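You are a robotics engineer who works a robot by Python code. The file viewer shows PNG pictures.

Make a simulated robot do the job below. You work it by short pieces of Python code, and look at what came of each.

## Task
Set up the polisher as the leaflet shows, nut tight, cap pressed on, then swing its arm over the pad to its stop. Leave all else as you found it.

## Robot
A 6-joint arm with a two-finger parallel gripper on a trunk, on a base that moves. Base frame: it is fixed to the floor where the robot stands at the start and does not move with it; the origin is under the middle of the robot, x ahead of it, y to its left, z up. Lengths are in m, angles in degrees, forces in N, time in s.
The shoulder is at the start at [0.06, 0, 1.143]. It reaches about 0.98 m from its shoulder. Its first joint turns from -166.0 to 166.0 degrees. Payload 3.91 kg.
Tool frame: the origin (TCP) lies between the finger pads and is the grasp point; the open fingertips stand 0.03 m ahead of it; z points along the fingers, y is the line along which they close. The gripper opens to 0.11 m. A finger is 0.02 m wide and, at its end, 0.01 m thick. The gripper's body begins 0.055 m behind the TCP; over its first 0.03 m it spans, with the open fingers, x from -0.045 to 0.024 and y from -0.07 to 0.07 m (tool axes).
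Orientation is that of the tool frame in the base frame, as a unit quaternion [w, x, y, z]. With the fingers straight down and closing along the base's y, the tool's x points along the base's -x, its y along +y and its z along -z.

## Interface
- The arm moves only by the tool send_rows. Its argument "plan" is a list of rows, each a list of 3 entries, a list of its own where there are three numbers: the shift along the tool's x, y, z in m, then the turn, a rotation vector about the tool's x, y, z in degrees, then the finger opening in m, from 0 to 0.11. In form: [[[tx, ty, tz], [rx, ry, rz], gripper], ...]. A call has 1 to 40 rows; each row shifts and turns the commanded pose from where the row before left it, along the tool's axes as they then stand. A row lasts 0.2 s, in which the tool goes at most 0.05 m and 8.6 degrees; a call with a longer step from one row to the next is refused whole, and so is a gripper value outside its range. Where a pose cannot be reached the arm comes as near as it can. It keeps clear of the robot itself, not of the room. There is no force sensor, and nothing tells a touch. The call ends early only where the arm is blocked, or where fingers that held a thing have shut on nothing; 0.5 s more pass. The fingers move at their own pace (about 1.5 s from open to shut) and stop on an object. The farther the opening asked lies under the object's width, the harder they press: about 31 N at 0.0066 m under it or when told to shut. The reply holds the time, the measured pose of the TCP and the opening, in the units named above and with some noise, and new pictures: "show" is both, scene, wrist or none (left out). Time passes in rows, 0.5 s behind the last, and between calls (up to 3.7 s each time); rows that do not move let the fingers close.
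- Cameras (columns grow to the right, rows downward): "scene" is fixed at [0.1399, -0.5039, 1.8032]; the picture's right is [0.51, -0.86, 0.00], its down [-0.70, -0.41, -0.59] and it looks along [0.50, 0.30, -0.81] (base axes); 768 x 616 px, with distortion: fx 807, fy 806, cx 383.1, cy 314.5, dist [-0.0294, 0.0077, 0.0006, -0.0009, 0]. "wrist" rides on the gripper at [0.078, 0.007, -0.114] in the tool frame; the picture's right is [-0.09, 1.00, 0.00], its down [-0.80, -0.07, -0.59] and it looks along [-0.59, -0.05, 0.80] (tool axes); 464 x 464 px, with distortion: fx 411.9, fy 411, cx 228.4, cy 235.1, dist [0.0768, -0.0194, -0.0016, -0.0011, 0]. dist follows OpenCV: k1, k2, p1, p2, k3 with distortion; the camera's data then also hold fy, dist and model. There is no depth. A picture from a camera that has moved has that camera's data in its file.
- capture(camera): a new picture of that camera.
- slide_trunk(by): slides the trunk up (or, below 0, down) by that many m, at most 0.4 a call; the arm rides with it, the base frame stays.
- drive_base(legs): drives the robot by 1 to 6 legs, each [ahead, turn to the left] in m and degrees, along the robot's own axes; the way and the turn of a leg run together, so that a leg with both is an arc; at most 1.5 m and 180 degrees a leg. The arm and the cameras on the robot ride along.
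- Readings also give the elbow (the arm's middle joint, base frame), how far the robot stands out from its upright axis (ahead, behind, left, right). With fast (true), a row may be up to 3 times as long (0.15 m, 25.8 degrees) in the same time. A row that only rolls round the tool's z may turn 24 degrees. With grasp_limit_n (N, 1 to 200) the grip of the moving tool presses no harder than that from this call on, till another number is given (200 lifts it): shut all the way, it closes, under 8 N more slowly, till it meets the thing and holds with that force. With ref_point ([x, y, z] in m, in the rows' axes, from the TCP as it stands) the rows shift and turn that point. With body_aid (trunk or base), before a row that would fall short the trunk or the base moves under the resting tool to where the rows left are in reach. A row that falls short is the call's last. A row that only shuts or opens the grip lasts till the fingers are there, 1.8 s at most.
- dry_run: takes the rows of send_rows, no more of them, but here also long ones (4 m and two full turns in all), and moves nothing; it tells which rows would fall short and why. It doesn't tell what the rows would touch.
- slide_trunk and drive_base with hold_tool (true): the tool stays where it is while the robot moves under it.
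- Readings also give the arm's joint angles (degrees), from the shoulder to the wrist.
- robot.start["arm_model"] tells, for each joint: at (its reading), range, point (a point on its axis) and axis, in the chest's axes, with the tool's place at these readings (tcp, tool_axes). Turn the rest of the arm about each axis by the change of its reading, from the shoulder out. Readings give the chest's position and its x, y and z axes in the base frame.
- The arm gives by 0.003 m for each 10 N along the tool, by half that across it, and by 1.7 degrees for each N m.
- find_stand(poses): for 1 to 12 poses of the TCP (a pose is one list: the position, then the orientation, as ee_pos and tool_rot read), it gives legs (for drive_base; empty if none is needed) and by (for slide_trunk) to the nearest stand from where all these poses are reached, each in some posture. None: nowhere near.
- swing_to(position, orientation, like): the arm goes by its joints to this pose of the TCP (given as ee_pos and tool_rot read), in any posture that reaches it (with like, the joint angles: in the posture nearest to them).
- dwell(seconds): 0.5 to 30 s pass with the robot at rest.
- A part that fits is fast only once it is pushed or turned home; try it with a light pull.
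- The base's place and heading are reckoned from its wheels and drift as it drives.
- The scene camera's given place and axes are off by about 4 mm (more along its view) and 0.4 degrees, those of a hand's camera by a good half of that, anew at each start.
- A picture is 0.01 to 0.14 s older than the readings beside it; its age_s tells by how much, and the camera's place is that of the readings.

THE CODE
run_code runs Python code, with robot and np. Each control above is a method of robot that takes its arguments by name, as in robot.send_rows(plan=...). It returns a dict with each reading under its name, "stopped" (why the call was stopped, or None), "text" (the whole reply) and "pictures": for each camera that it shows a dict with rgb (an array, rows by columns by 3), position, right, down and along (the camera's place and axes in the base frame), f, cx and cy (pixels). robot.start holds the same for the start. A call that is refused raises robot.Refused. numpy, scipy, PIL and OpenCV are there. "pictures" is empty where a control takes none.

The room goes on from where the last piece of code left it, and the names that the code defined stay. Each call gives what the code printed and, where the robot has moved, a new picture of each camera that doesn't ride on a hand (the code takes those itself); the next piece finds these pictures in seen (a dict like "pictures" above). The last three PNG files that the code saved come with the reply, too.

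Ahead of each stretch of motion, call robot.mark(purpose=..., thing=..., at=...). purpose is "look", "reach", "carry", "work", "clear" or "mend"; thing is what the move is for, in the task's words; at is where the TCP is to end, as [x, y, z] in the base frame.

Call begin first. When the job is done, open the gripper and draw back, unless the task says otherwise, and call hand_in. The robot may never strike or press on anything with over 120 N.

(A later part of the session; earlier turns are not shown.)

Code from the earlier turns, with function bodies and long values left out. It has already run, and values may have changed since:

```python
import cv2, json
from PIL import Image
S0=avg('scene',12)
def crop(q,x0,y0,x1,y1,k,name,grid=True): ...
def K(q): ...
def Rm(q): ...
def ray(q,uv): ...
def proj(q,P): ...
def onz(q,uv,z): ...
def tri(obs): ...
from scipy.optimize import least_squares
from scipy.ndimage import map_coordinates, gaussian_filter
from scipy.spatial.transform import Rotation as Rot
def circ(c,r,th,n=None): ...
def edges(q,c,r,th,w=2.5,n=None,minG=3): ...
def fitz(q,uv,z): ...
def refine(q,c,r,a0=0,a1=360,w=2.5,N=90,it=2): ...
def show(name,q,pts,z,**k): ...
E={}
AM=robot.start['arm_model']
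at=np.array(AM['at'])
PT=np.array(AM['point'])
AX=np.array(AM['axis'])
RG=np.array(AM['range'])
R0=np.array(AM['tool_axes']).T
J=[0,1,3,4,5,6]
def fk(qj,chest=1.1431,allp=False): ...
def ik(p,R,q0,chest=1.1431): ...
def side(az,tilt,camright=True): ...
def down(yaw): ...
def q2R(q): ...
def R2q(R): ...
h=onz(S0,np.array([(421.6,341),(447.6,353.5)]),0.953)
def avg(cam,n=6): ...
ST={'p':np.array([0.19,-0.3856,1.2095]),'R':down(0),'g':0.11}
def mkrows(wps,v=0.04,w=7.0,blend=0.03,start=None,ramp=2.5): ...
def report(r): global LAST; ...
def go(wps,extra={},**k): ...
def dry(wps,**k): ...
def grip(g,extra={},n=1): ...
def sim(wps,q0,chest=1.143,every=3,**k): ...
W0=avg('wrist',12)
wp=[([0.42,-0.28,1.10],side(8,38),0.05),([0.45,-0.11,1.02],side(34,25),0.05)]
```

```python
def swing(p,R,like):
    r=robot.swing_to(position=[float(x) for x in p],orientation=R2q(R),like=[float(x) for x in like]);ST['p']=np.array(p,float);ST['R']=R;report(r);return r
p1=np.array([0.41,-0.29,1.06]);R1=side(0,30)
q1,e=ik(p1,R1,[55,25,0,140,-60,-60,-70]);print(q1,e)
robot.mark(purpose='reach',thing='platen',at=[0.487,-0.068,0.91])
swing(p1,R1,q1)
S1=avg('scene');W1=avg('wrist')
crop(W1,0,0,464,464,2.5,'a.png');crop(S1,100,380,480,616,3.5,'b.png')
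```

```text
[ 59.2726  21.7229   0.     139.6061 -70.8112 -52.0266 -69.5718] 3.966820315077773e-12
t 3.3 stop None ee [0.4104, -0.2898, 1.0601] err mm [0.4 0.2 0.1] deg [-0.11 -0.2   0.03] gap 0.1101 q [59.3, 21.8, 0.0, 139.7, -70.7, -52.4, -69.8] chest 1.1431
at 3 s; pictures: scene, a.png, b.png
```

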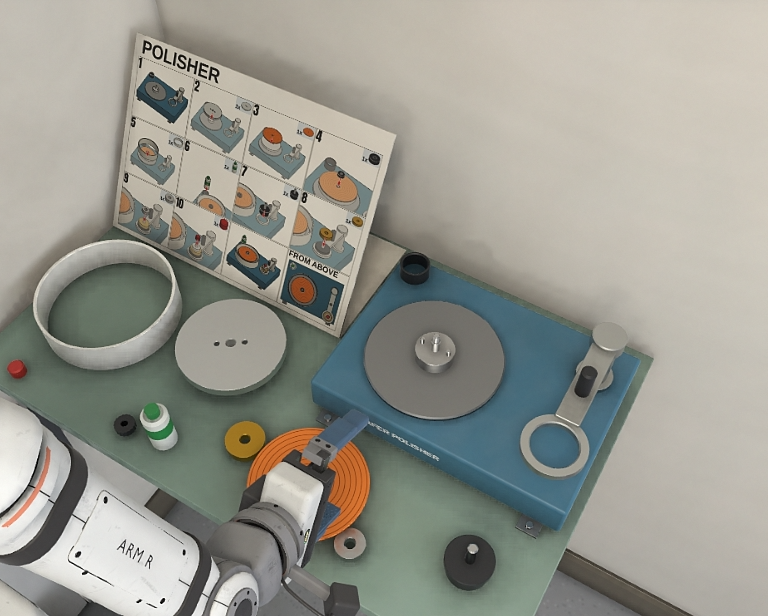

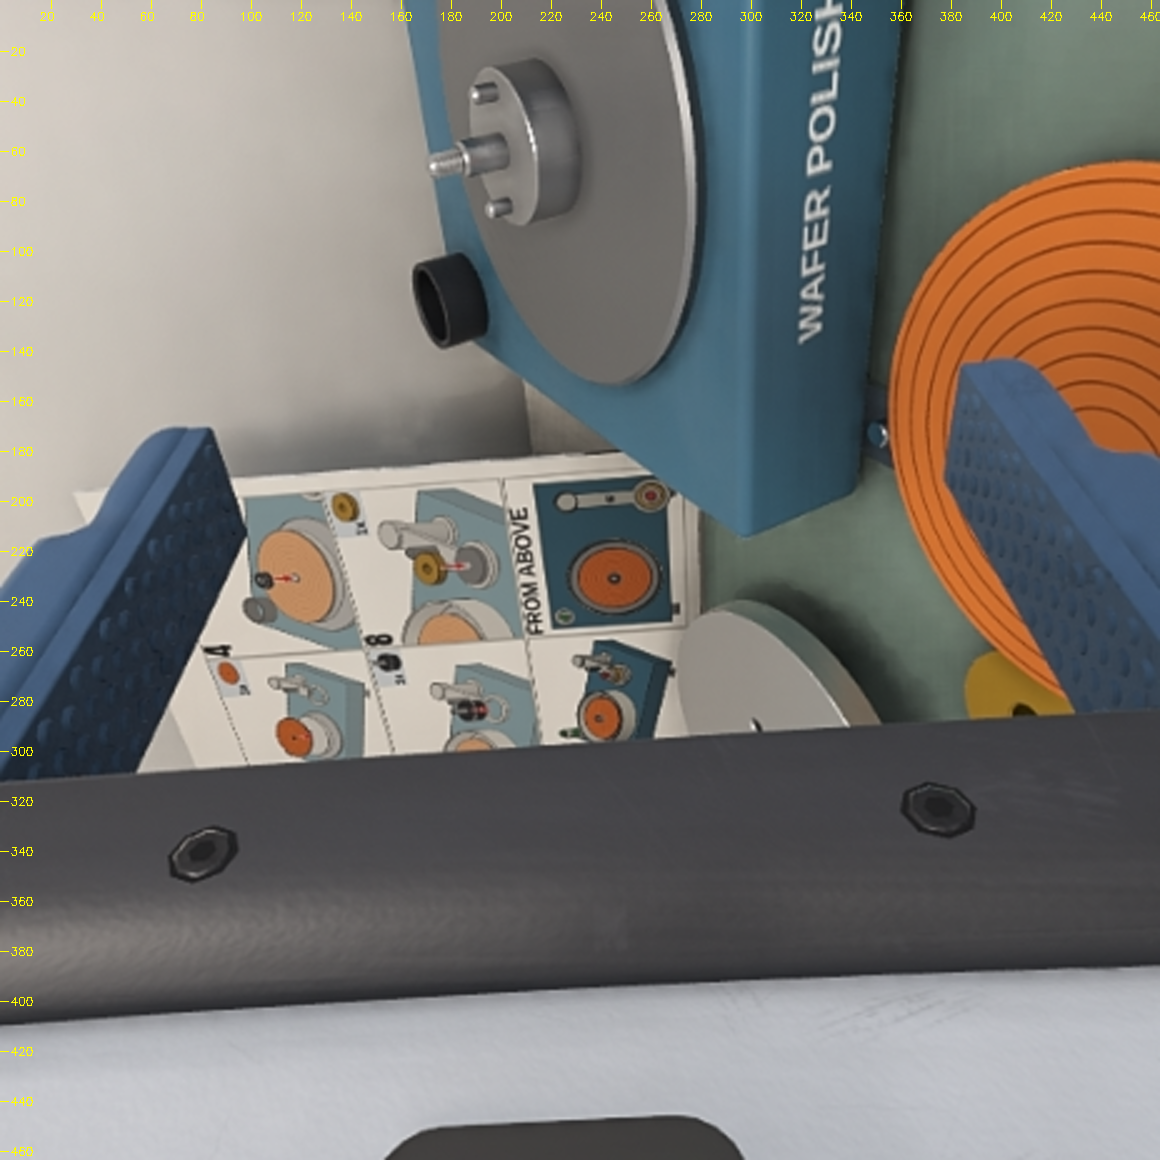

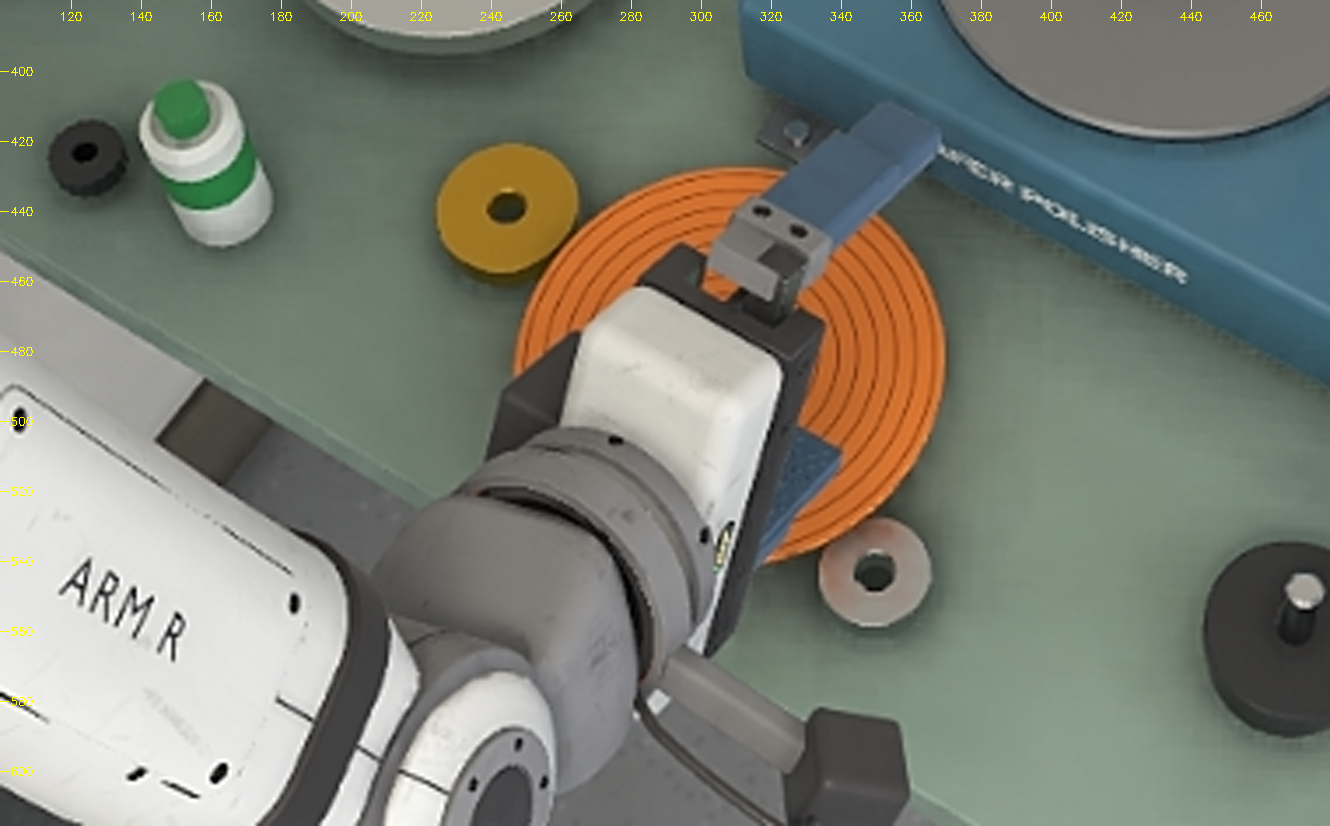

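```python
def ontool(q,uv,ax,val,p=None,R=None):
    p=q['cp'] if p is None else p;R=q['cR'] if R is None else R
    o=R.T@(q['position']-p);d=R.T@ray(q,uv);return o+d*(val-o[ax])/d[ax]
for uv in [(294.5,449),(335.5,471),(282,459),(326,483),(322,487),(284,462),(368,416),(354,409),(337,444),(314,435),(302,453),(320,465)]:
    print(uv,'z-.055',ontool(S1,uv,2,-0.055),'x+',ontool(S1,uv,0,0.024),'x-',ontool(S1,uv,0,-0.024))
def overlay(q,x0,y0,x1,y1,k,name,polys=(),pts=()):
    crop(q,x0,y0,x1,y1,k,name);im=np.array(Image.open(name))
    for P in polys:
        uv=(proj(q,np.array(P))-[x0,y0]+.5)*k-.5
        cv2.polylines(im,[np.round(uv*16).astype(np.int32)],True,(255,0,255),1,cv2.LINE_AA,4)
    for uv in pts:
        u=(np.array(uv)-[x0,y0]+.5)*k-.5;cv2.circle(im,(int(round(u[0])),int(round(u[1]))),1,(0,255,0),-1)
    Image.fromarray(im).save(name)
def T(q,P): return q['cp']+np.array(P)@q['cR'].T
polys=[T(S1,[[-.024,y,-.055],[.024,y,-.055],[.024,y,-.085],[-.024,y,-.085]]) for y in (-0.05,0.05)]+[T(S1,[[-.01,y,-.055],[.01,y,-.055],[.01,y,.03],[-.01,y,.03]]) for y in (-0.055,0.055)]
overlay(S1,220,390,390,590,6,'a.png',polys)
crop(W1,150,10,250,150,8,'b.png')
overlay(W1,0,130,464,330,3,'c.png',[T(W1,[[-.01,y,-.02],[.01,y,-.02],[.01,y,.03],[-.01,y,.03]]) for y in (-0.055,0.055)])
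```

```text
(294.5, 449) z-.055 [-0.0268 -0.0482 -0.055 ] x+ [ 0.024  -0.1453 -0.1711] x- [-0.024  -0.0535 -0.0613]
(335.5, 471) z-.055 [ 0.0178 -0.049  -0.055 ] x+ [ 0.024  -0.0637 -0.0725] x- [-0.024   0.0488  0.0622]
(282, 459) z-.055 [-0.0365 -0.0304 -0.055 ] x+ [ 0.024  -0.1459 -0.188 ] x- [-0.024  -0.0543 -0.0825]
(326, 483) z-.055 [ 0.0122 -0.0313 -0.055 ] x+ [ 0.024  -0.0592 -0.0871] x- [-0.024   0.0544  0.0439]
(322, 487) z-.055 [ 0.0096 -0.0248 -0.055 ] x+ [ 0.024  -0.059  -0.0939] x- [-0.024   0.0547  0.0354]
(284, 462) z-.055 [-0.0337 -0.0284 -0.055 ] x+ [ 0.024  -0.1404 -0.1834] x- [-0.024  -0.0473 -0.0767]
(368, 416) z-.055 [ 0.0319 -0.1193 -0.055 ] x+ [ 0.024  -0.1024 -0.0312] x- [-0.024   0.0002  0.1139]
(354, 409) z-.055 [ 0.0178 -0.1189 -0.055 ] x+ [ 0.024  -0.1312 -0.0724] x- [-0.024  -0.0358  0.0624]
(337, 444) z-.055 [ 0.0118 -0.0768 -0.055 ] x+ [ 0.024  -0.1027 -0.0881] x- [-0.024  -0.0002  0.0427]
(314, 435) z-.055 [-0.0118 -0.0732 -0.055 ] x+ [ 0.024  -0.1422 -0.1422] x- [-0.024  -0.0496 -0.0252]
(302, 453) z-.055 [-0.0185 -0.0484 -0.055 ] x+ [ 0.024  -0.1325 -0.1557] x- [-0.024  -0.0375 -0.042 ]
(320, 465) z-.055 [ 0.0017 -0.0464 -0.055 ] x+ [ 0.024  -0.0949 -0.1128] x- [-0.024   0.0097  0.0118]
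at 3 s; pictures: a.png, b.png, c.png
```

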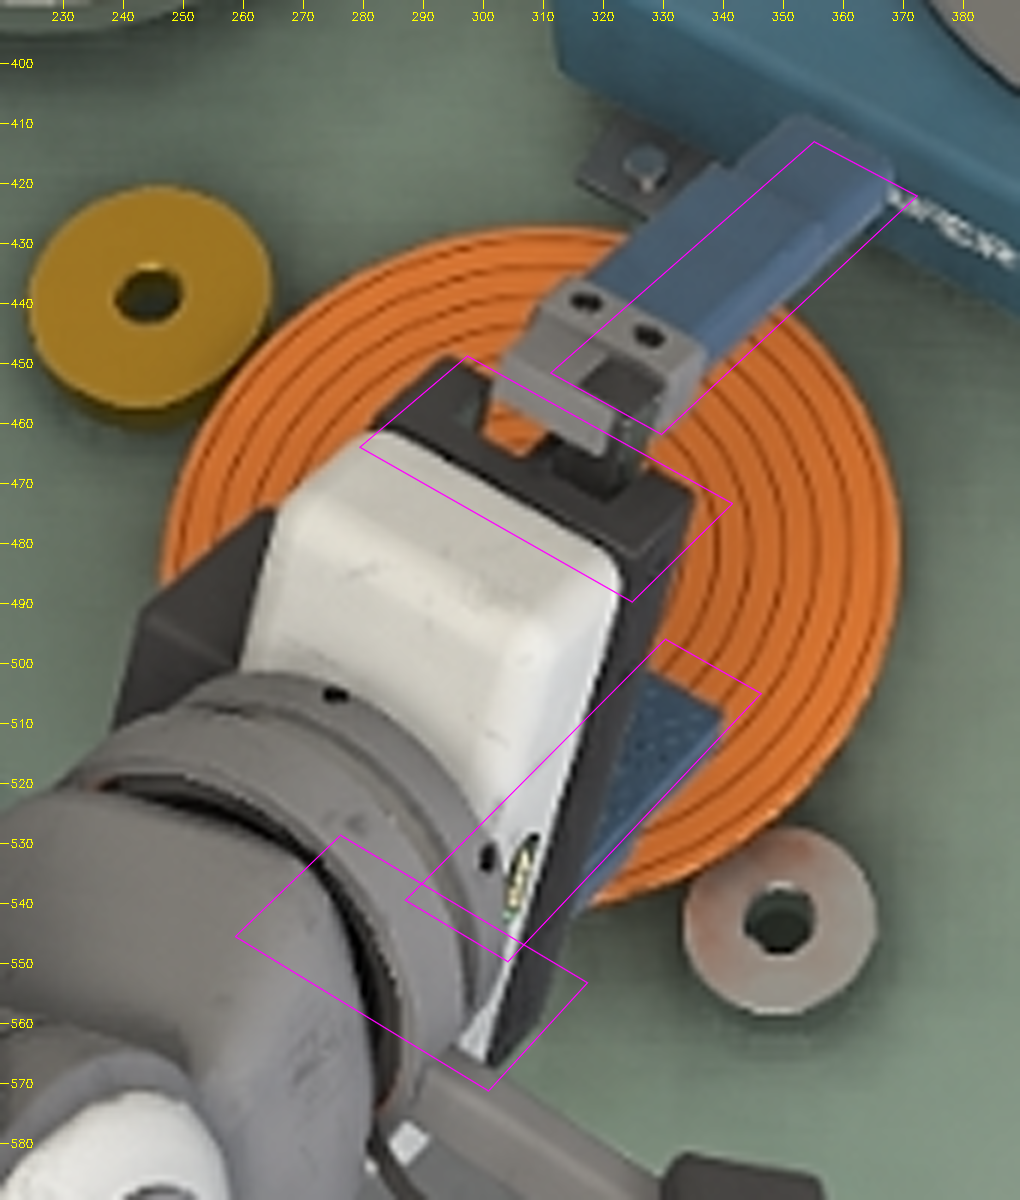

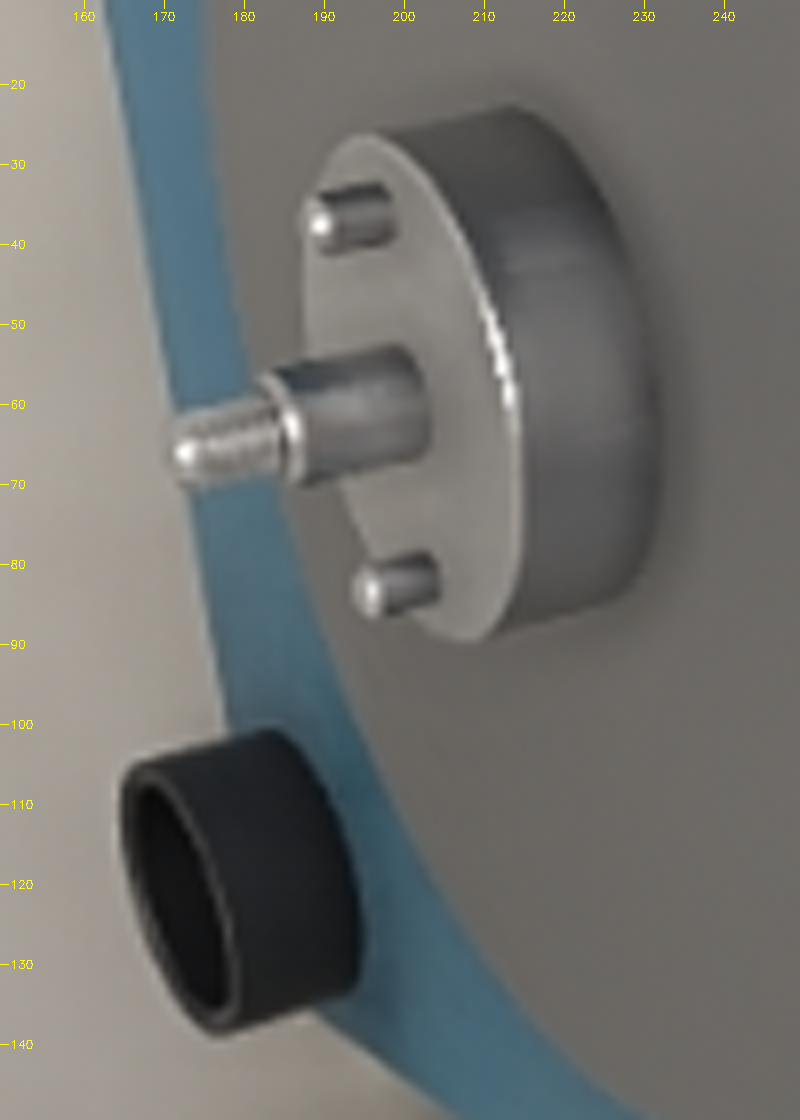

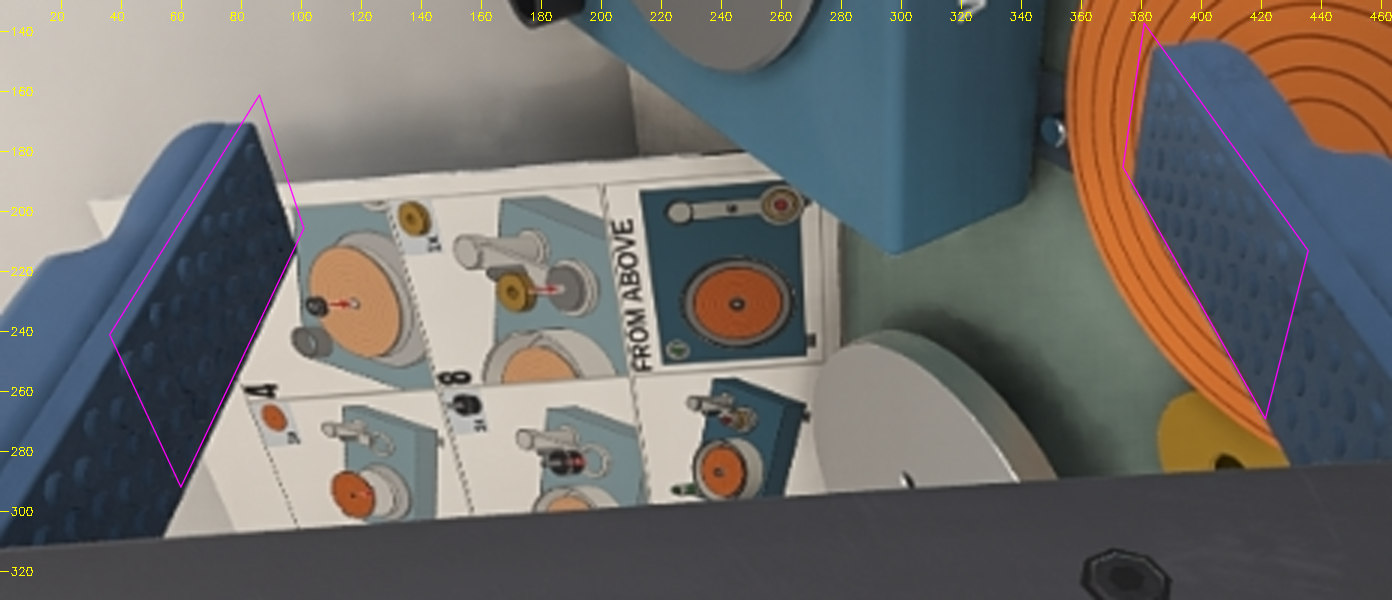

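```python
print('pinR',tri([(S0,(448,350.3)),(W1,(188.3,37.3))]))
print('pinL',tri([(S0,(422,337.8)),(W1,(194.6,83.4))]))
print('tip',tri([(S0,(436,335)),(W1,(171.5,66))]))
print('hubtop',tri([(S0,(434.6,348.2)),(W1,(201,58.6))]))
print('holder',tri([(S0,(414.7,263)),(W1,(172,121.8))]))
print('bolt',tri([(S0,(327.2,417)),(W1,(350.3,173))]))
print('corner',tri([(S0,(312,381.5)),(W1,(298,214))]))
print('cornerlow',tri([(S0,(313,402)),(W1,(342,196))]))
print('hole',tri([(S0,(244.3,341.6)),(W1,(302.5,291))]))
print('leaf',tri([(S0,(396,134.5)),(W1,(29,196.5))]))
crop(S0,305,395,345,435,20,'a.png');crop(W1,270,160,400,310,7,'b.png');crop(S0,390,245,440,295,16,'c.png')
```

```text
pinR (array([ 0.6606, -0.292 ,  0.9571]), [array([1.2, 0.5]), array([0.1, 2.2])])
pinL (array([ 0.6609, -0.2546,  0.9569]), [array([1.2, 0.4]), array([0.2, 1.9])])
tip (array([ 0.6618, -0.273 ,  0.9757]), [array([1.1, 0.4]), array([0.2, 1.9])])
hubtop (array([ 0.6606, -0.2735,  0.9478]), [array([1.2, 0.5]), array([0.1, 2.1])])
holder (array([ 0.7732, -0.1819,  0.9439]), [array([1.4, 0.3]), array([0.3, 1.7])])
bolt (array([ 0.5408, -0.1851,  0.8747]), [array([ 2. , -0.2]), array([1. , 2.8])])
corner (array([ 0.5538, -0.1555,  0.9205]), [array([ 1.2, -0.2]), array([0.7, 1.6])])
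cornerlow (array([ 0.552 , -0.1551,  0.8707]), [array([ 1.9, -0.3]), array([1.1, 2.5])])
hole (array([ 0.5702, -0.0336,  0.8993]), [array([ 1.5, -0.6]), array([1.1, 1.6])])
leaf (array([ 0.8088, -0.1276,  1.1244]), [array([0.7, 0.1]), array([0.2, 0.7])])
at 3 s; pictures: a.png, b.png, c.png
```

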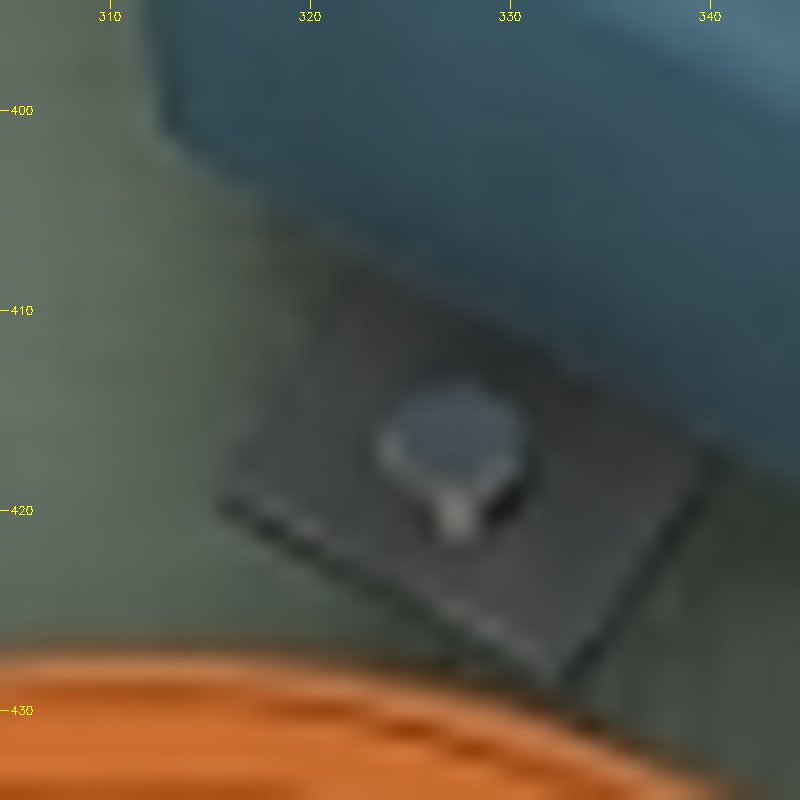

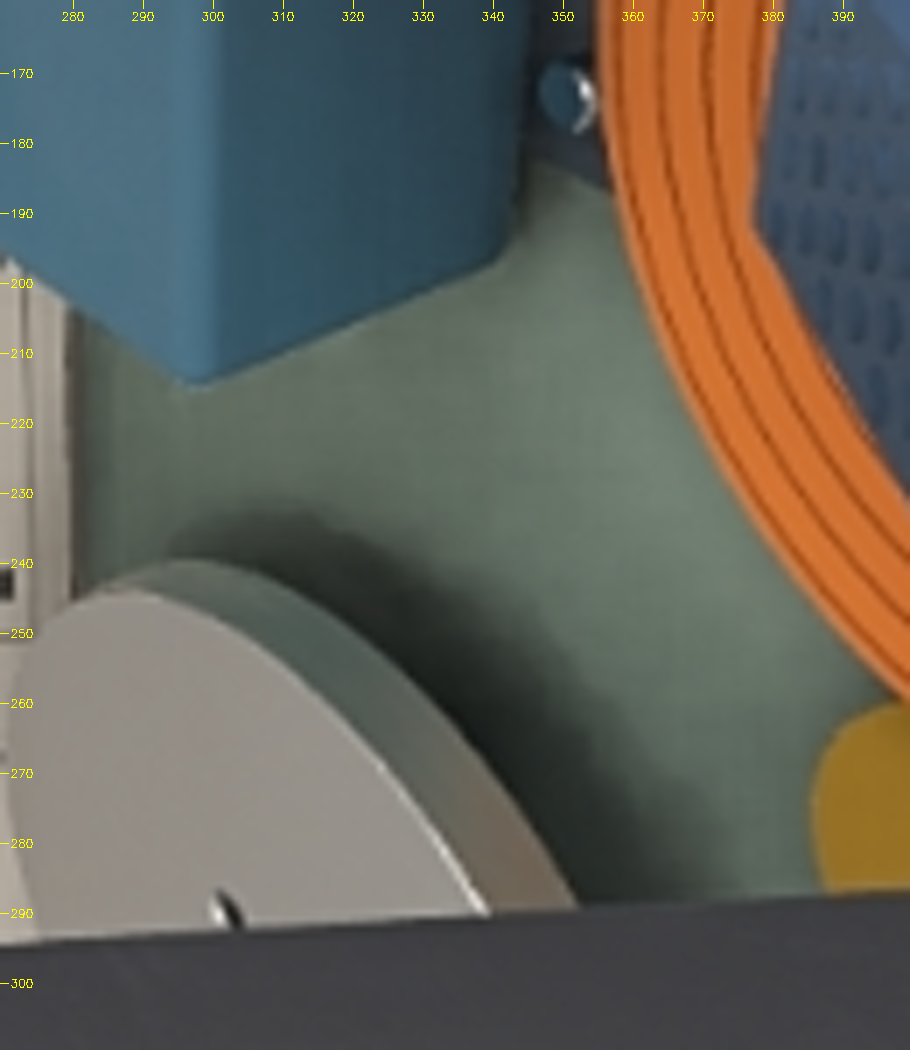

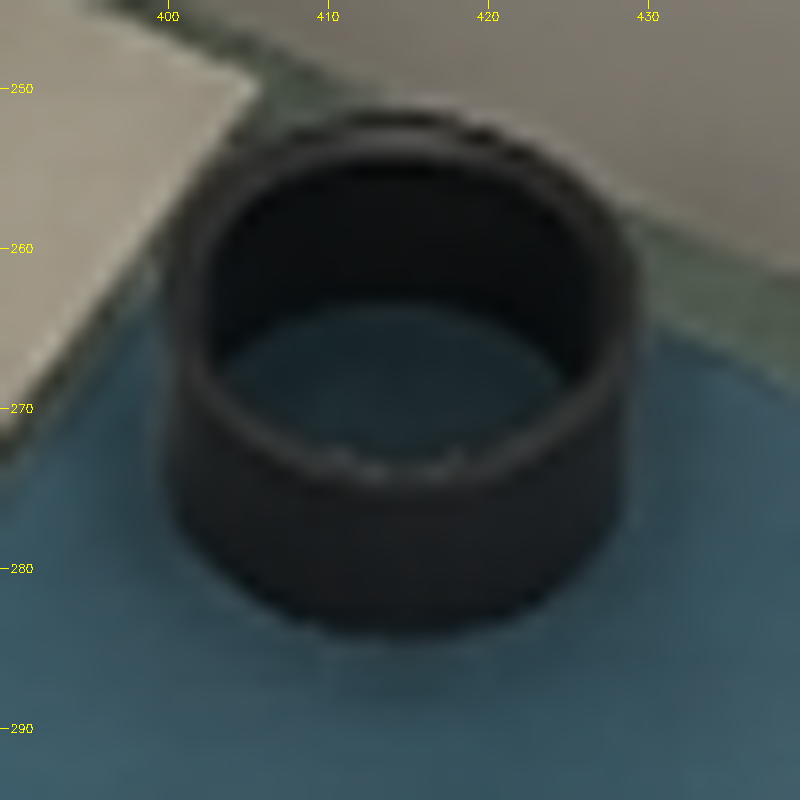

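```python
VIEWS={'S0':S0,'W0':W0,'W1':W1,'S1':S1}
# nominal mount from the first picture
Rt0=q2R(robot.start['tool_rot']);MR=Rm(W0)@Rt0;MP=Rt0.T@(W0['position']-np.array(robot.start['ee_pos']))
def toolpose(q):
    R=Rm(q).T@MR;return q['position']-R@MP,R
print(MP,toolpose(W1)[0],R2q(toolpose(W1)[1]),LAST['tool_rot'])
CAL={'s':np.zeros(6),'w':np.zeros(6),'v':{}}
def vpose(name,cal=None):
    cal=cal or CAL;p,R=toolpose(VIEWS[name]);d=cal['v'].get(name,np.zeros(6))
    return p+d[:3],Rot.from_rotvec(d[3:]).as_matrix()@R
def C(name,cal=None):
    cal=cal or CAL;q=dict(VIEWS[name])
    if name[0]=='S':
        q['position']=q['position']+cal['s'][:3];R=Rm(q)@Rot.from_rotvec(cal['s'][3:]).as_matrix().T
    else:
        p,Rt=vpose(name,cal);q['position']=p+Rt@(MP+cal['w'][:3]);R=MR@Rot.from_rotvec(cal['w'][3:]).as_matrix().T@Rt.T;q['cp']=p;q['cR']=Rt
    q['right'],q['down'],q['along']=R;return q
def norm(q,uv): return np.c_[cv2.undistortPoints(np.array(uv,float).reshape(-1,1,2),K(q),np.array(q['dist'],float)).reshape(-1,2),np.ones(len(np.reshape(uv,(-1,2))))]
def cres(q,nn,c,r,nrm=None,R=None):
    R=Rm(q) if R is None else R
    if nrm is None: a=np.array([1.,0,0]);b=np.array([0,1.,0])
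    else:
        nrm=np.array(nrm)/np.linalg.norm(nrm);a=np.cross([0,1,0],nrm);a/=np.linalg.norm(a);b=np.cross(nrm,a)
    Hh=R@np.c_[a*r,b*r,np.array(c)-q['position']];Hi=np.linalg.inv(Hh);Q=Hi.T@np.diag([1,1,-1.])@Hi
    g=nn@Q;return (g*nn).sum(1)/(2*np.linalg.norm(g[:,:2],axis=1))*q['f']
def fit1(q,uv,c,r,fix='r'):
    nn=norm(q,uv)
    if fix=='r': f=least_squares(lambda x:cres(q,nn,x,r),c,x_scale=.001,loss='soft_l1',f_scale=.4);return f.x,r,f.fun
    f=least_squares(lambda x:cres(q,nn,[x[0],x[1],c[2]],x[2]),[c[0],c[1],r],x_scale=.001,loss='soft_l1',f_scale=.4);return np.array([f.x[0],f.x[1],c[2]]),f.x[2],f.fun
def trace(name,pts,z,full=False,w=2.0,N=60,mask=None,r=None):
    """edge points of a level circle through the hand-picked points (given in order along the arc)"""
    q=C(name);c,r_,_=fitz(q,pts,z)
    P=onz(q,np.array(pts,float),z);a=np.unwrap(np.arctan2(P[:,1]-c[1],P[:,0]-c[0]))
    th=np.linspace(0,2*np.pi,N,endpoint=False) if full else np.linspace(a[0],a[-1],N)
    for it in range(2):
        e=edges(q,c,r_,th,w if it==0 else min(w,1.2))
        if mask is not None: e=e[mask(e[:,0],e[:,1])]
        c,r_,res=fit1(q,e,c,r_,'z')
    e=e[np.abs(res)<0.7];print(name,c,round(2*r_,4),len(e),round(np.std(res[np.abs(res)<0.7]),2));return e,c,r_
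CIR={};COBS=[];PTS={};POBS=[]
def addc(nm,view,pts,z,**k):
    global COBS
    e,c,r=trace(view,pts,z,**k);CIR.setdefault(nm,np.r_[c,r]);COBS=[o for o in COBS if o[:2]!=(nm,view)]+[(nm,view,norm(VIEWS[view],e),e)]
def addp(nm,obs):
    global POBS
    for v,uv in obs: POBS=[o for o in POBS if o[:2]!=(nm,v)]+[(nm,v,norm(VIEWS[v],uv)[0],uv)]
    PTS[nm]=tri([(C(o[1]),o[3]) for o in POBS if o[0]==nm])[0]
addc('pad','S0',[(246.3,485),(310,427),(369.3,480),(308,541.5)],0.9,full=True)
addc('pad','W0',[(372,188),(340,201),(316.5,240),(330,268),(365,279.5),(395,274),(412,263)],0.9)
addc('pad','W1',[(460,64),(420,67),(380,92),(356,160),(365,212),(395,258),(420,276)],0.9,w=3)
addc('platen','S0',[(174.5,349),(236,298.3),(285.7,340),(226,389.5)],0.9,full=True)
addc('platen','W1',[(273.5,290),(270.7,270),(276,249),(287,244),(305,251),(323,268),(338,288)],0.9)
addc('hub','S0',[(414.5,348),(434.5,331.2),(455,349),(435,365)],0.948,full=True,w=1.2)
addc('hub','W1',[(187.5,43),(195,26.3),(208,41),(215,70),(208,89.5),(194,74)],0.948,full=True,w=1.2)
addc('basin','S0',[(363.5,357),(380,322),(432,300),(485,320),(503.5,355)],0.93,w=1.5)
addc('basin','W1',[(175,5),(177.5,35),(186,75),(200,112),(220,140),(240,152)],0.93,w=2)
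addp('pinR',[('S0',(448,350.3)),('W1',(188.3,37.3))]);addp('pinL',[('S0',(422,337.8)),('W1',(194.6,83.4))]);addp('tip',[('S0',(436,335)),('W1',(171.5,66))])
addp('bolt',[('S0',(327.1,416.4)),('W1',(349.8,173.2)),('W0',(388.3,279.5))]);addp('bolt2',[('S0',(528.8,524.2)),('W0',(193.6,291.8))])
addp('grey',[('S0',(349.4,542.7)),('W0',(311.2,213.2))]);addp('cpin',[('S0',(472.2,548.2)),('W0',(212.9,275))])
addp('leaf',[('S0',(396,134.5)),('W1',(29,196.5))])
FOBS=[('W1','W1',(1,-1),(84,171.5),.11),('W1','W1',(-1,-1),(98,211),.11),('W1','W1',(1,1),(384,146),.11),('W1','W1',(-1,1),(377.3,192),.11),('S1','W1',(1,1),(340,508),.11),('S1','W1',(1,-1),(368.3,422),.11)]
FP=np.array([0.01,0.028]);COAX=[('hub','basin')]
def ba(verbose=True):
    global FP
    vs=sorted({o[1] for o in COBS+POBS+FOBS if o[1][0]=='W'});cn=list(CIR);pn=list(PTS)
    x0=np.r_[CAL['s'],CAL['w'],FP,np.concatenate([CAL['v'].get(v,np.zeros(6)) for v in vs]),np.concatenate([CIR[c] for c in cn]),np.concatenate([PTS[p] for p in pn])]
    def un(x):
        cal={'s':x[:6],'w':x[6:12],'v':{v:x[14+6*i:20+6*i] for i,v in enumerate(vs)}};k=14+6*len(vs)
        ci={c:x[k+4*i:k+4*i+4] for i,c in enumerate(cn)};k+=4*len(cn)
        return cal,x[12:14],ci,{p:x[k+3*i:k+3*i+3] for i,p in enumerate(pn)}
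    used={o[1] for o in COBS+POBS}|{o[0] for o in FOBS};FN=[norm(VIEWS[o[0]],o[3])[0] for o in FOBS]
    def f(x):
        cal,fp,ci,pt=un(x);Q={v:C(v,cal) for v in used};RR={v:np.array([q['right'],q['down'],q['along']]) for v,q in Q.items()}
        r=[cal['s'][:3]/.004,cal['s'][3:]/np.radians(.35),cal['w'][:3]/.002,cal['w'][3:]/np.radians(.22),(fp-[.01,.029])/[.0005,.0015]]
        for v in vs: r+=[cal['v'][v][:3]/.0003,cal['v'][v][3:]/np.radians(.08)]
        for nm,v,nn,_ in COBS: r.append(cres(Q[v],nn,ci[nm][:3],ci[nm][3],R=RR[v])/(0.35*np.sqrt(len(nn)/6)))
        for nm,v,nn,_ in POBS:
            d=RR[v]@(pt[nm]-Q[v]['position']);r.append((d[:2]/d[2]-nn[:2])*Q[v]['f']/.6)
        for (v,tv,sg,uv,gap),nn in zip(FOBS,FN):
            p,R=vpose(tv,cal);d=RR[v]@(p+R@[sg[0]*fp[0],sg[1]*gap/2,fp[1]]-Q[v]['position']);r.append((d[:2]/d[2]-nn[:2])*Q[v]['f']/(1.5 if v[0]=='W' else .8))
        for a,b in COAX: r.append((ci[a][:2]-ci[b][:2])/.0002)
        return np.concatenate(r)
    s=least_squares(f,x0,x_scale=.001,loss='soft_l1',f_scale=2);cal,FP,ci,pt=un(s.x);CAL.update(cal);CIR.update(ci);PTS.update(pt)
    sd=un(np.sqrt(np.diag(np.linalg.pinv(s.jac.T@s.jac))))
    print('cost',round(s.cost,1),'scene',cal['s'][:3]*1e3,np.degrees(cal['s'][3:]),'wrist',cal['w'][:3]*1e3,np.degrees(cal['w'][3:]),'fp',FP)
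    if verbose:
        for c in cn: print(c,ci[c][:3],'D',round(2*ci[c][3],4),'sd',(sd[2][c]*1e3).round(1))
        for p in pn: print(p,pt[p])
ba()
```

```text
[ 0.0773  0.0089 -0.1139] [ 0.4122 -0.2893  1.0634] [0.35600697839935286, -0.6107757715868944, 0.611693755433593, -0.35502498184908626] [-0.354, 0.612, -0.611, 0.355]
S0 [ 0.4424 -0.2201  0.9   ] 0.1477 60 0.19
W0 [ 0.4443 -0.2168  0.9   ] 0.1478 59 0.2
W1 [ 0.4437 -0.226   0.9   ] 0.1415 59 0.13
S0 [ 0.5573 -0.0172  0.9   ] 0.149 60 0.14
W1 [ 0.5602 -0.0209  0.9   ] 0.1497 54 0.21
S0 [ 0.6604 -0.272   0.948 ] 0.0511 58 0.23
W1 [ 0.6603 -0.2748  0.948 ] 0.0509 54 0.21
S0 [ 0.6602 -0.2719  0.93  ] 0.179 60 0.2
W1 [ 0.6611 -0.275   0.93  ] 0.1779 56 0.12
cost 23.2 scene [-0.446   0.7212 -0.329 ] [-0.1059 -0.3782 -0.0885] wrist [ 0.5854 -4.3377  0.6027] [-0.1047 -0.1426  0.087 ] fp [0.0094 0.0261]
pad [ 0.451  -0.2191  0.8935] D 0.1492 sd [1.4 1.  1.7 0.4]
platen [ 0.5632 -0.0194  0.9024] D 0.1491 sd [1.8 2.  1.8 0.4]
hub [ 0.6674 -0.273   0.9483] D 0.0515 sd [2.3 1.  1.5 0.2]
basin [ 0.6675 -0.273   0.9303] D 0.1798 sd [2.3 1.  1.7 0.6]
pinR [ 0.6675 -0.292   0.9574]
pinL [ 0.6675 -0.2543  0.9576]
tip [ 0.6682 -0.2729  0.9767]
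bolt [ 0.5471 -0.1839  0.875 ]
bolt2 [ 0.5474 -0.4714  0.8732]
grey [ 0.4166 -0.2992  0.8784]
cpin [ 0.4648 -0.431   0.9306]
leaf [ 0.8138 -0.1274  1.1269]
at 3 s; pictures: none, as the robot has not moved
```

```python
for q,r in [(W0,robot.start),(W1,LAST)]:
    Rt=q2R(r['tool_rot']);print(q['position'],q['sdP'],Rt.T@(q['position']-r['ee_pos']),q['position']-r['ee_pos']-Rt@[0.078,0.007,-0.114]);print(Rm(q)@Rt)
c_=robot.capture(camera='wrist');print(c_['text'],c_['taken']);print(LAST['text']);print(robot.start['pictures'].keys())
```

```text
[ 0.1129 -0.3771  1.3233] [0. 0. 0.] [ 0.0773  0.0089 -0.1139] [ 0.0007  0.0019 -0.0001]
[[-0.0871  0.9962 -0.0024]
 [-0.8005 -0.0714 -0.595 ]
 [-0.593  -0.0499  0.8037]]
[ 0.3088 -0.3666  1.1118] [0. 0. 0.] [ 0.0768  0.0058 -0.1138] [0.0008 0.0012 0.001 ]
[[-0.0908  0.9959  0.0004]
 [-0.7996 -0.0727 -0.5961]
 [-0.5936 -0.0544  0.8029]]
taken 
time_s: 3.3
ee_pos: [0.4104, -0.2898, 1.0601]
tool_rot: [-0.354, 0.612, -0.611, 0.355]
finger_gap: 0.1101
joint angles: [59.3, 21.8, 0.0, 139.7, -70.7, -52.4, -69.8]
elbow: [0.156, -0.1593, 1.5]
trunk travel left (down, up): [-0.568, 0.042]
robot x, y, heading: [-0.0006, -0.0017, -0.0]
stands out: [0.468, 0.26, 0.263, 0.393]
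chest position: [-0.0001, -0.0003, 1.1431]
chest axes: [[1.0, 0.0001, 0.0], [-0.0001, 1.0, 0.0003], [0.0, -0.0003, 1.0]]
dict_keys(['scene', 'wrist'])
at 3 s; pictures: none, as the robot has not moved
```

```python
MP=np.array([0.078,0.007,-0.114]);ba()
Sc=C('S0')
print('yellow',fitz(Sc,E['yellow'][2],0.88));print('bottle',onz(Sc,(163,437),0.866))
wp=[([0.445,-0.16,1.0],side(17,15),None),([0.453,-0.071,0.972],side(25,5),None)]
sim(wp,LAST['joint angles'],every=2);dry(wp)
b=onz(Sc,(163,437),0.866);th=np.linspace(0,2*np.pi,60)
overlay(Sc,105,390,195,460,10,'a.png',[circ(b,0.0175,th),circ(b+[0,0,.06],0.0175,th),circ(b+[0,0,.085],0.01,th)])
```

```text
cost 21.8 scene [-0.6774  1.5725 -2.179 ] [-0.0861 -0.3946 -0.1667] wrist [-0.2618 -2.2204  1.7386] [-0.0292 -0.077   0.161 ] fp [0.0094 0.0272]
pad [ 0.4516 -0.2182  0.8914] D 0.1492 sd [1.3 1.  1.7 0.4]
platen [ 0.5641 -0.0186  0.9005] D 0.1492 sd [1.8 2.1 1.8 0.4]
hub [ 0.668  -0.2725  0.9463] D 0.0516 sd [2.3 1.  1.5 0.2]
basin [ 0.668  -0.2725  0.9285] D 0.1798 sd [2.3 1.  1.7 0.6]
pinR [ 0.6681 -0.2914  0.9555]
pinL [ 0.668  -0.2537  0.9556]
tip [ 0.6687 -0.2724  0.9747]
bolt [ 0.5478 -0.1831  0.8729]
bolt2 [ 0.5474 -0.4708  0.8716]
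grey [ 0.4169 -0.2984  0.8767]
cpin [ 0.4649 -0.4303  0.9291]
leaf [ 0.8143 -0.1272  1.1253]
yellow (array([ 0.4638, -0.1122,  0.88  ]), np.float64(0.025714863256101027), np.float64(0.00036928870849175767))
bottle [ 0.4169 -0.0143  0.866 ]
0 [ 0.412 -0.284  1.057] [ 59.  22.   0. 140. -70. -53. -71.] 0.0
2 [ 0.426 -0.232  1.033] [ 55.  29.   0. 143. -66. -63. -82.] 0.0
4 [ 0.442 -0.167  1.004] [ 49.  39.   0. 145. -64. -76. -93.] 0.0
6 [ 0.451 -0.099  0.981] [  41.   49.    0.  146.  -62.  -89. -103.] 0.0
8 [ 0.453 -0.071  0.972] [  37.   53.    0.  145.  -62.  -94. -106.] 0.0
9 rows
every row is in reach
at 3 s; pictures: scene, a.png
```

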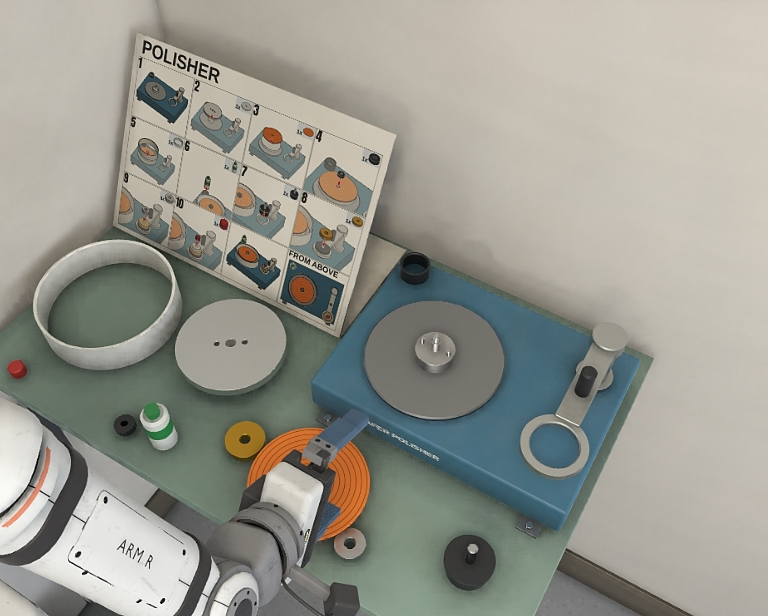

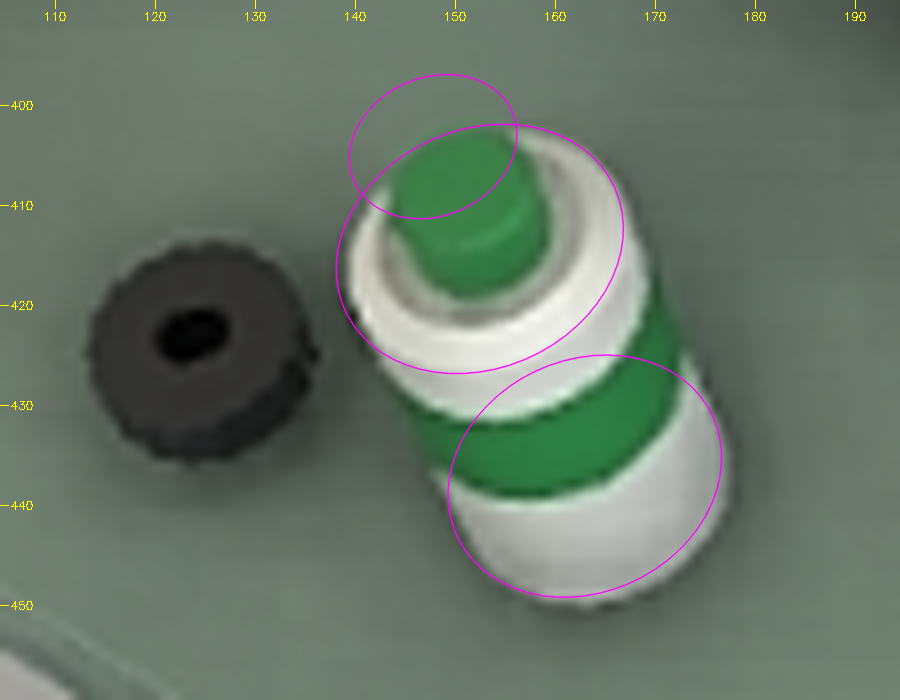

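```python
go(wp)
def snap(n,scene=True):
    VIEWS['W%d'%n]=avg('wrist')
    if scene: VIEWS['S%d'%n]=avg('scene')
    p,R=toolpose(VIEWS['W%d'%n]);print('cam-tool minus cmd mm',((p-ST['p'])*1e3).round(1),np.degrees(Rot.from_matrix(R@ST['R'].T).as_rotvec()).round(2))
snap(2)
crop(C('W2'),0,0,464,320,3,'a.png');crop(C('S2'),100,330,400,616,4,'b.png')
```

```text
t 5.4 stop None ee [0.4533, -0.0708, 0.9714] err mm [ 0.3  0.2 -0.6] deg [-0.21  0.11 -0.15] gap 0.1101 q [36.9, 53.3, 0.0, 145.6, -61.5, -93.8, -106.8] chest 1.1431
cam-tool minus cmd mm [-1.1  1.7 -0.1] [-0.22 -0.02 -0.27]
at 5 s; pictures: scene, a.png, b.png
```

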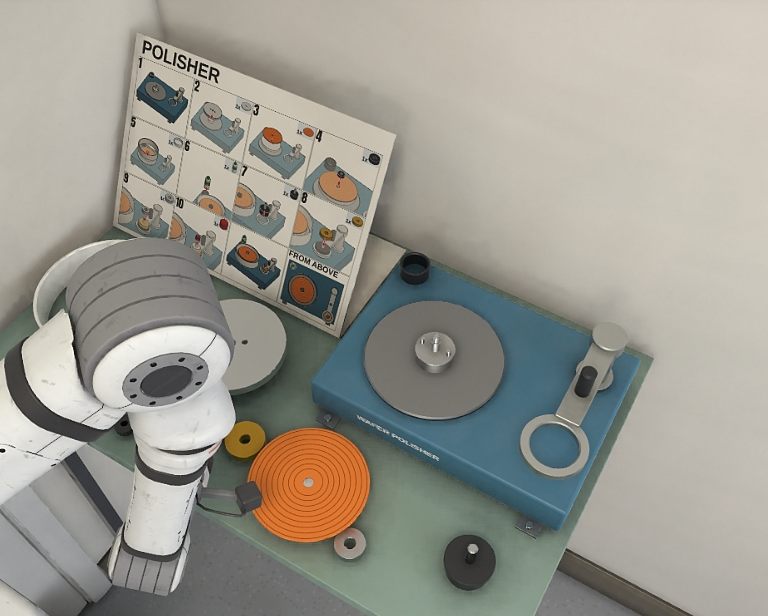

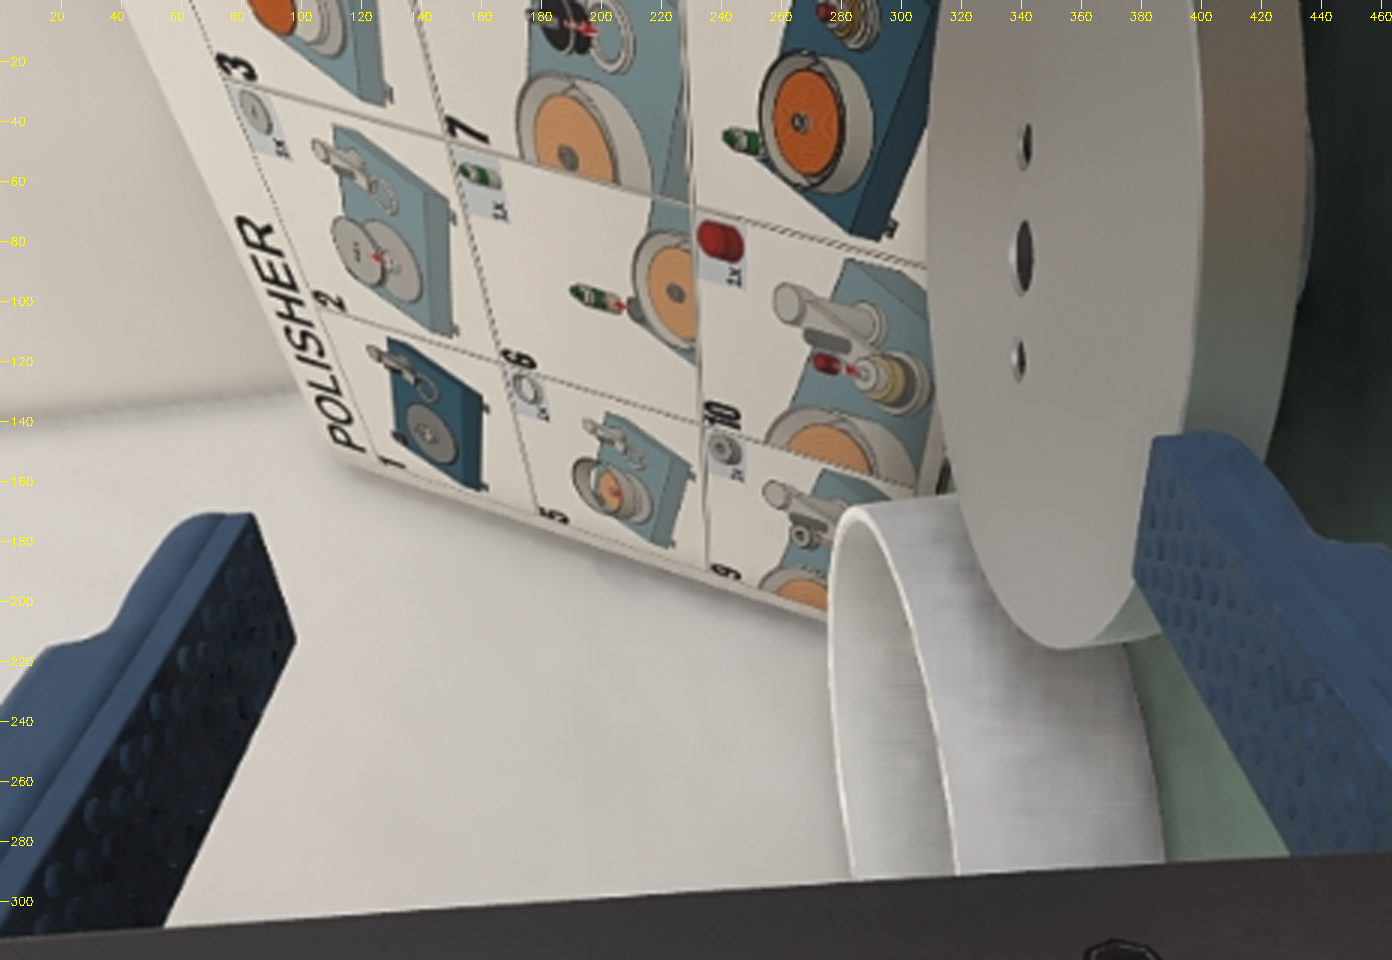

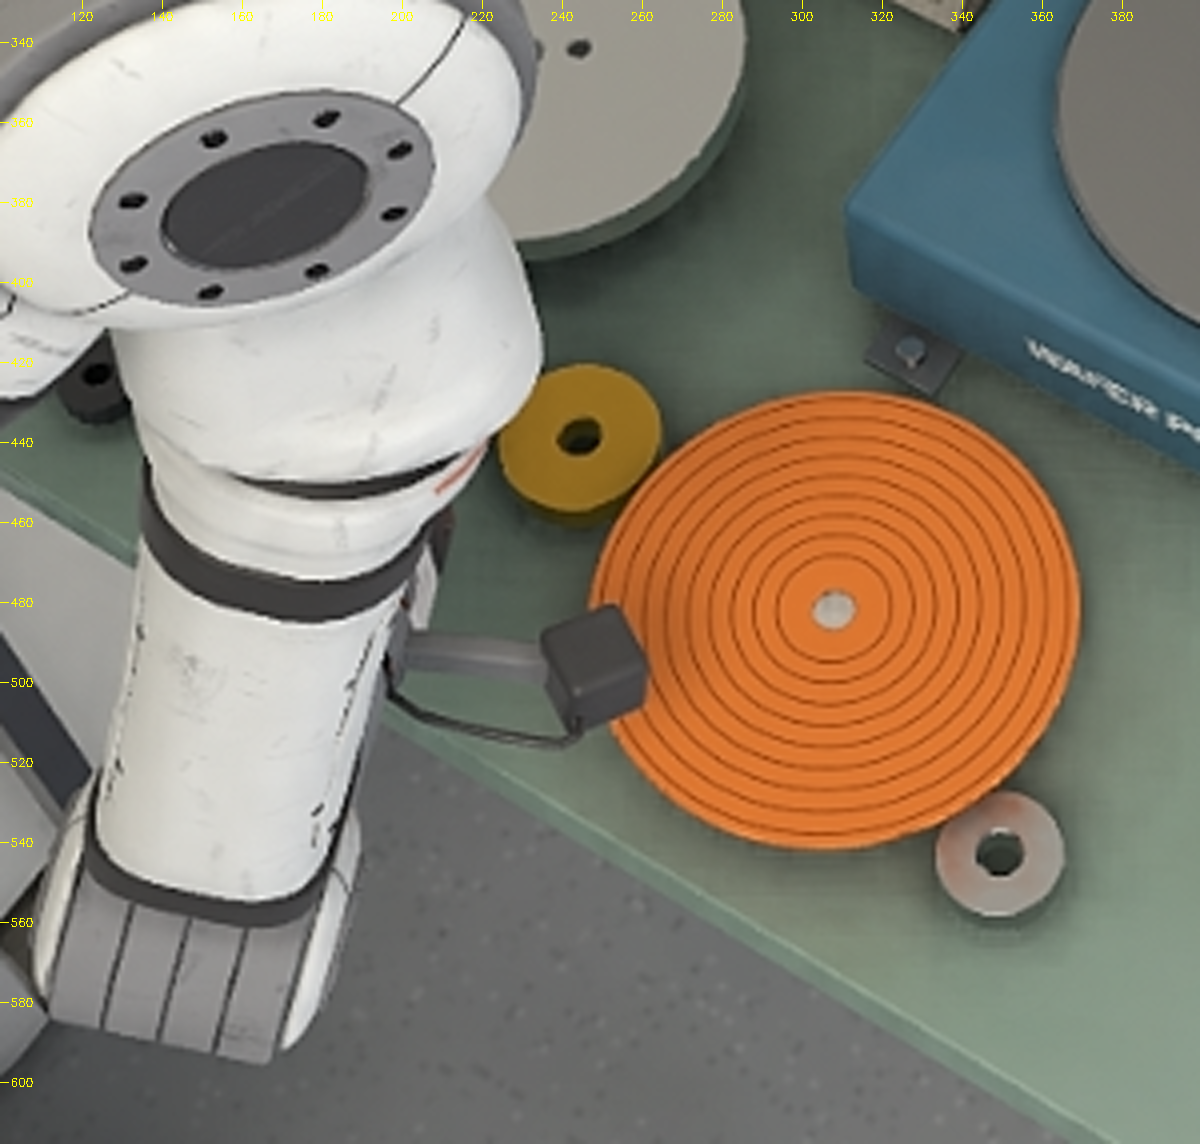

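```python
addc('platen','W2',[(312,2),(309,70),(313,135),(326,185),(340,208),(354,215.5),(368,208),(394,135),(400.5,70),(398.5,2)],0.90,w=2.5,N=90,mask=lambda u,v:~((u>373)&(v>142)))
addc('platenlow','W2',[(423,145),(430,112),(434,70),(434.5,30),(433,3)],0.888,w=2,mask=lambda u,v:(v<35)|(v>108))
addc('platenlow','W1',[(296,239.5),(310,243),(325,254),(340,271),(351,287)],0.888,w=2)
CIR['platenlow']=CIR['platen']-[0,0,.012,0];COAX.append(('platen','platenlow'))
addp('h0',[('S0',(230.2,342.2)),('W2',(339.7,85))]);addp('hR',[('S0',(244.3,341.2)),('W2',(340.6,48.2))]);addp('hL',[('S0',(216.1,343.0)),('W2',(338.8,119.5))])
addc('ringtop','S0',[(33,305),(60,261),(118,238.5),(160,252),(173.5,278)],0.91,w=1.5)
addc('ringtop','W2',[(283,290),(276,230),(276,185),(285,168)],0.91,w=1.5)
CIR['ringtop']=np.array([0.535,0.185,0.912,0.097])
addp('leafL',[('S0',(137,33.5)),('W2',(110,158))])
ba()
crop(C('W2'),320,20,464,140,8,'a.png')
overlay(C('W2'),250,0,464,300,4,'b.png',[circ(CIR[n][:3],CIR[n][3],th) for n in('platen','platenlow','ringtop')])
```

```text
W2 [ 0.5598 -0.0207  0.9   ] 0.1466 74 0.22
W2 [ 0.5588 -0.0215  0.888 ] 0.1478 29 0.06
W1 [ 0.564  -0.0203  0.888 ] 0.1472 60 0.07
S0 [0.5388 0.1797 0.91  ] 0.1958 60 0.14
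W2 [0.5386 0.1803 0.91  ] 0.1932 60 0.14
cost 39.3 scene [-2.1534  0.5354 -0.2515] [-0.1545 -0.5458  0.082 ] wrist [-0.3154 -2.3849  3.1212] [-0.0736 -0.1063  0.1165] fp [0.0094 0.0283]
pad [ 0.4528 -0.2174  0.8892] D 0.1499 sd [1.  0.8 1.1 0.3]
platen [ 0.5652 -0.0163  0.8982] D 0.15 sd [1.2 1.3 0.8 0.3]
hub [ 0.6712 -0.2709  0.944 ] D 0.0519 sd [1.7 0.8 0.9 0.2]
basin [ 0.6712 -0.2709  0.9258] D 0.1812 sd [1.7 0.8 1.  0.5]
platenlow [ 0.5652 -0.0163  0.8851] D 0.1505 sd [1.2 1.3 1.  0.7]
ringtop [0.5378 0.1807 0.9101] D 0.1965 sd [1.6 2.3 0.9 0.5]
pinR [ 0.6712 -0.29    0.9533]
pinL [ 0.671  -0.2521  0.9534]
tip [ 0.6717 -0.2708  0.9727]
bolt [ 0.5495 -0.1819  0.8705]
bolt2 [ 0.5516 -0.471   0.8669]
grey [ 0.4187 -0.2979  0.8734]
cpin [ 0.4679 -0.4304  0.9251]
leaf [ 0.8179 -0.1238  1.1238]
h0 [ 0.5653 -0.0163  0.8985]
hR [ 0.5764 -0.0315  0.8985]
hL [ 0.5543 -0.0006  0.8985]
leafL [0.8107 0.2958 1.1249]
at 5 s; pictures: a.png, b.png
```

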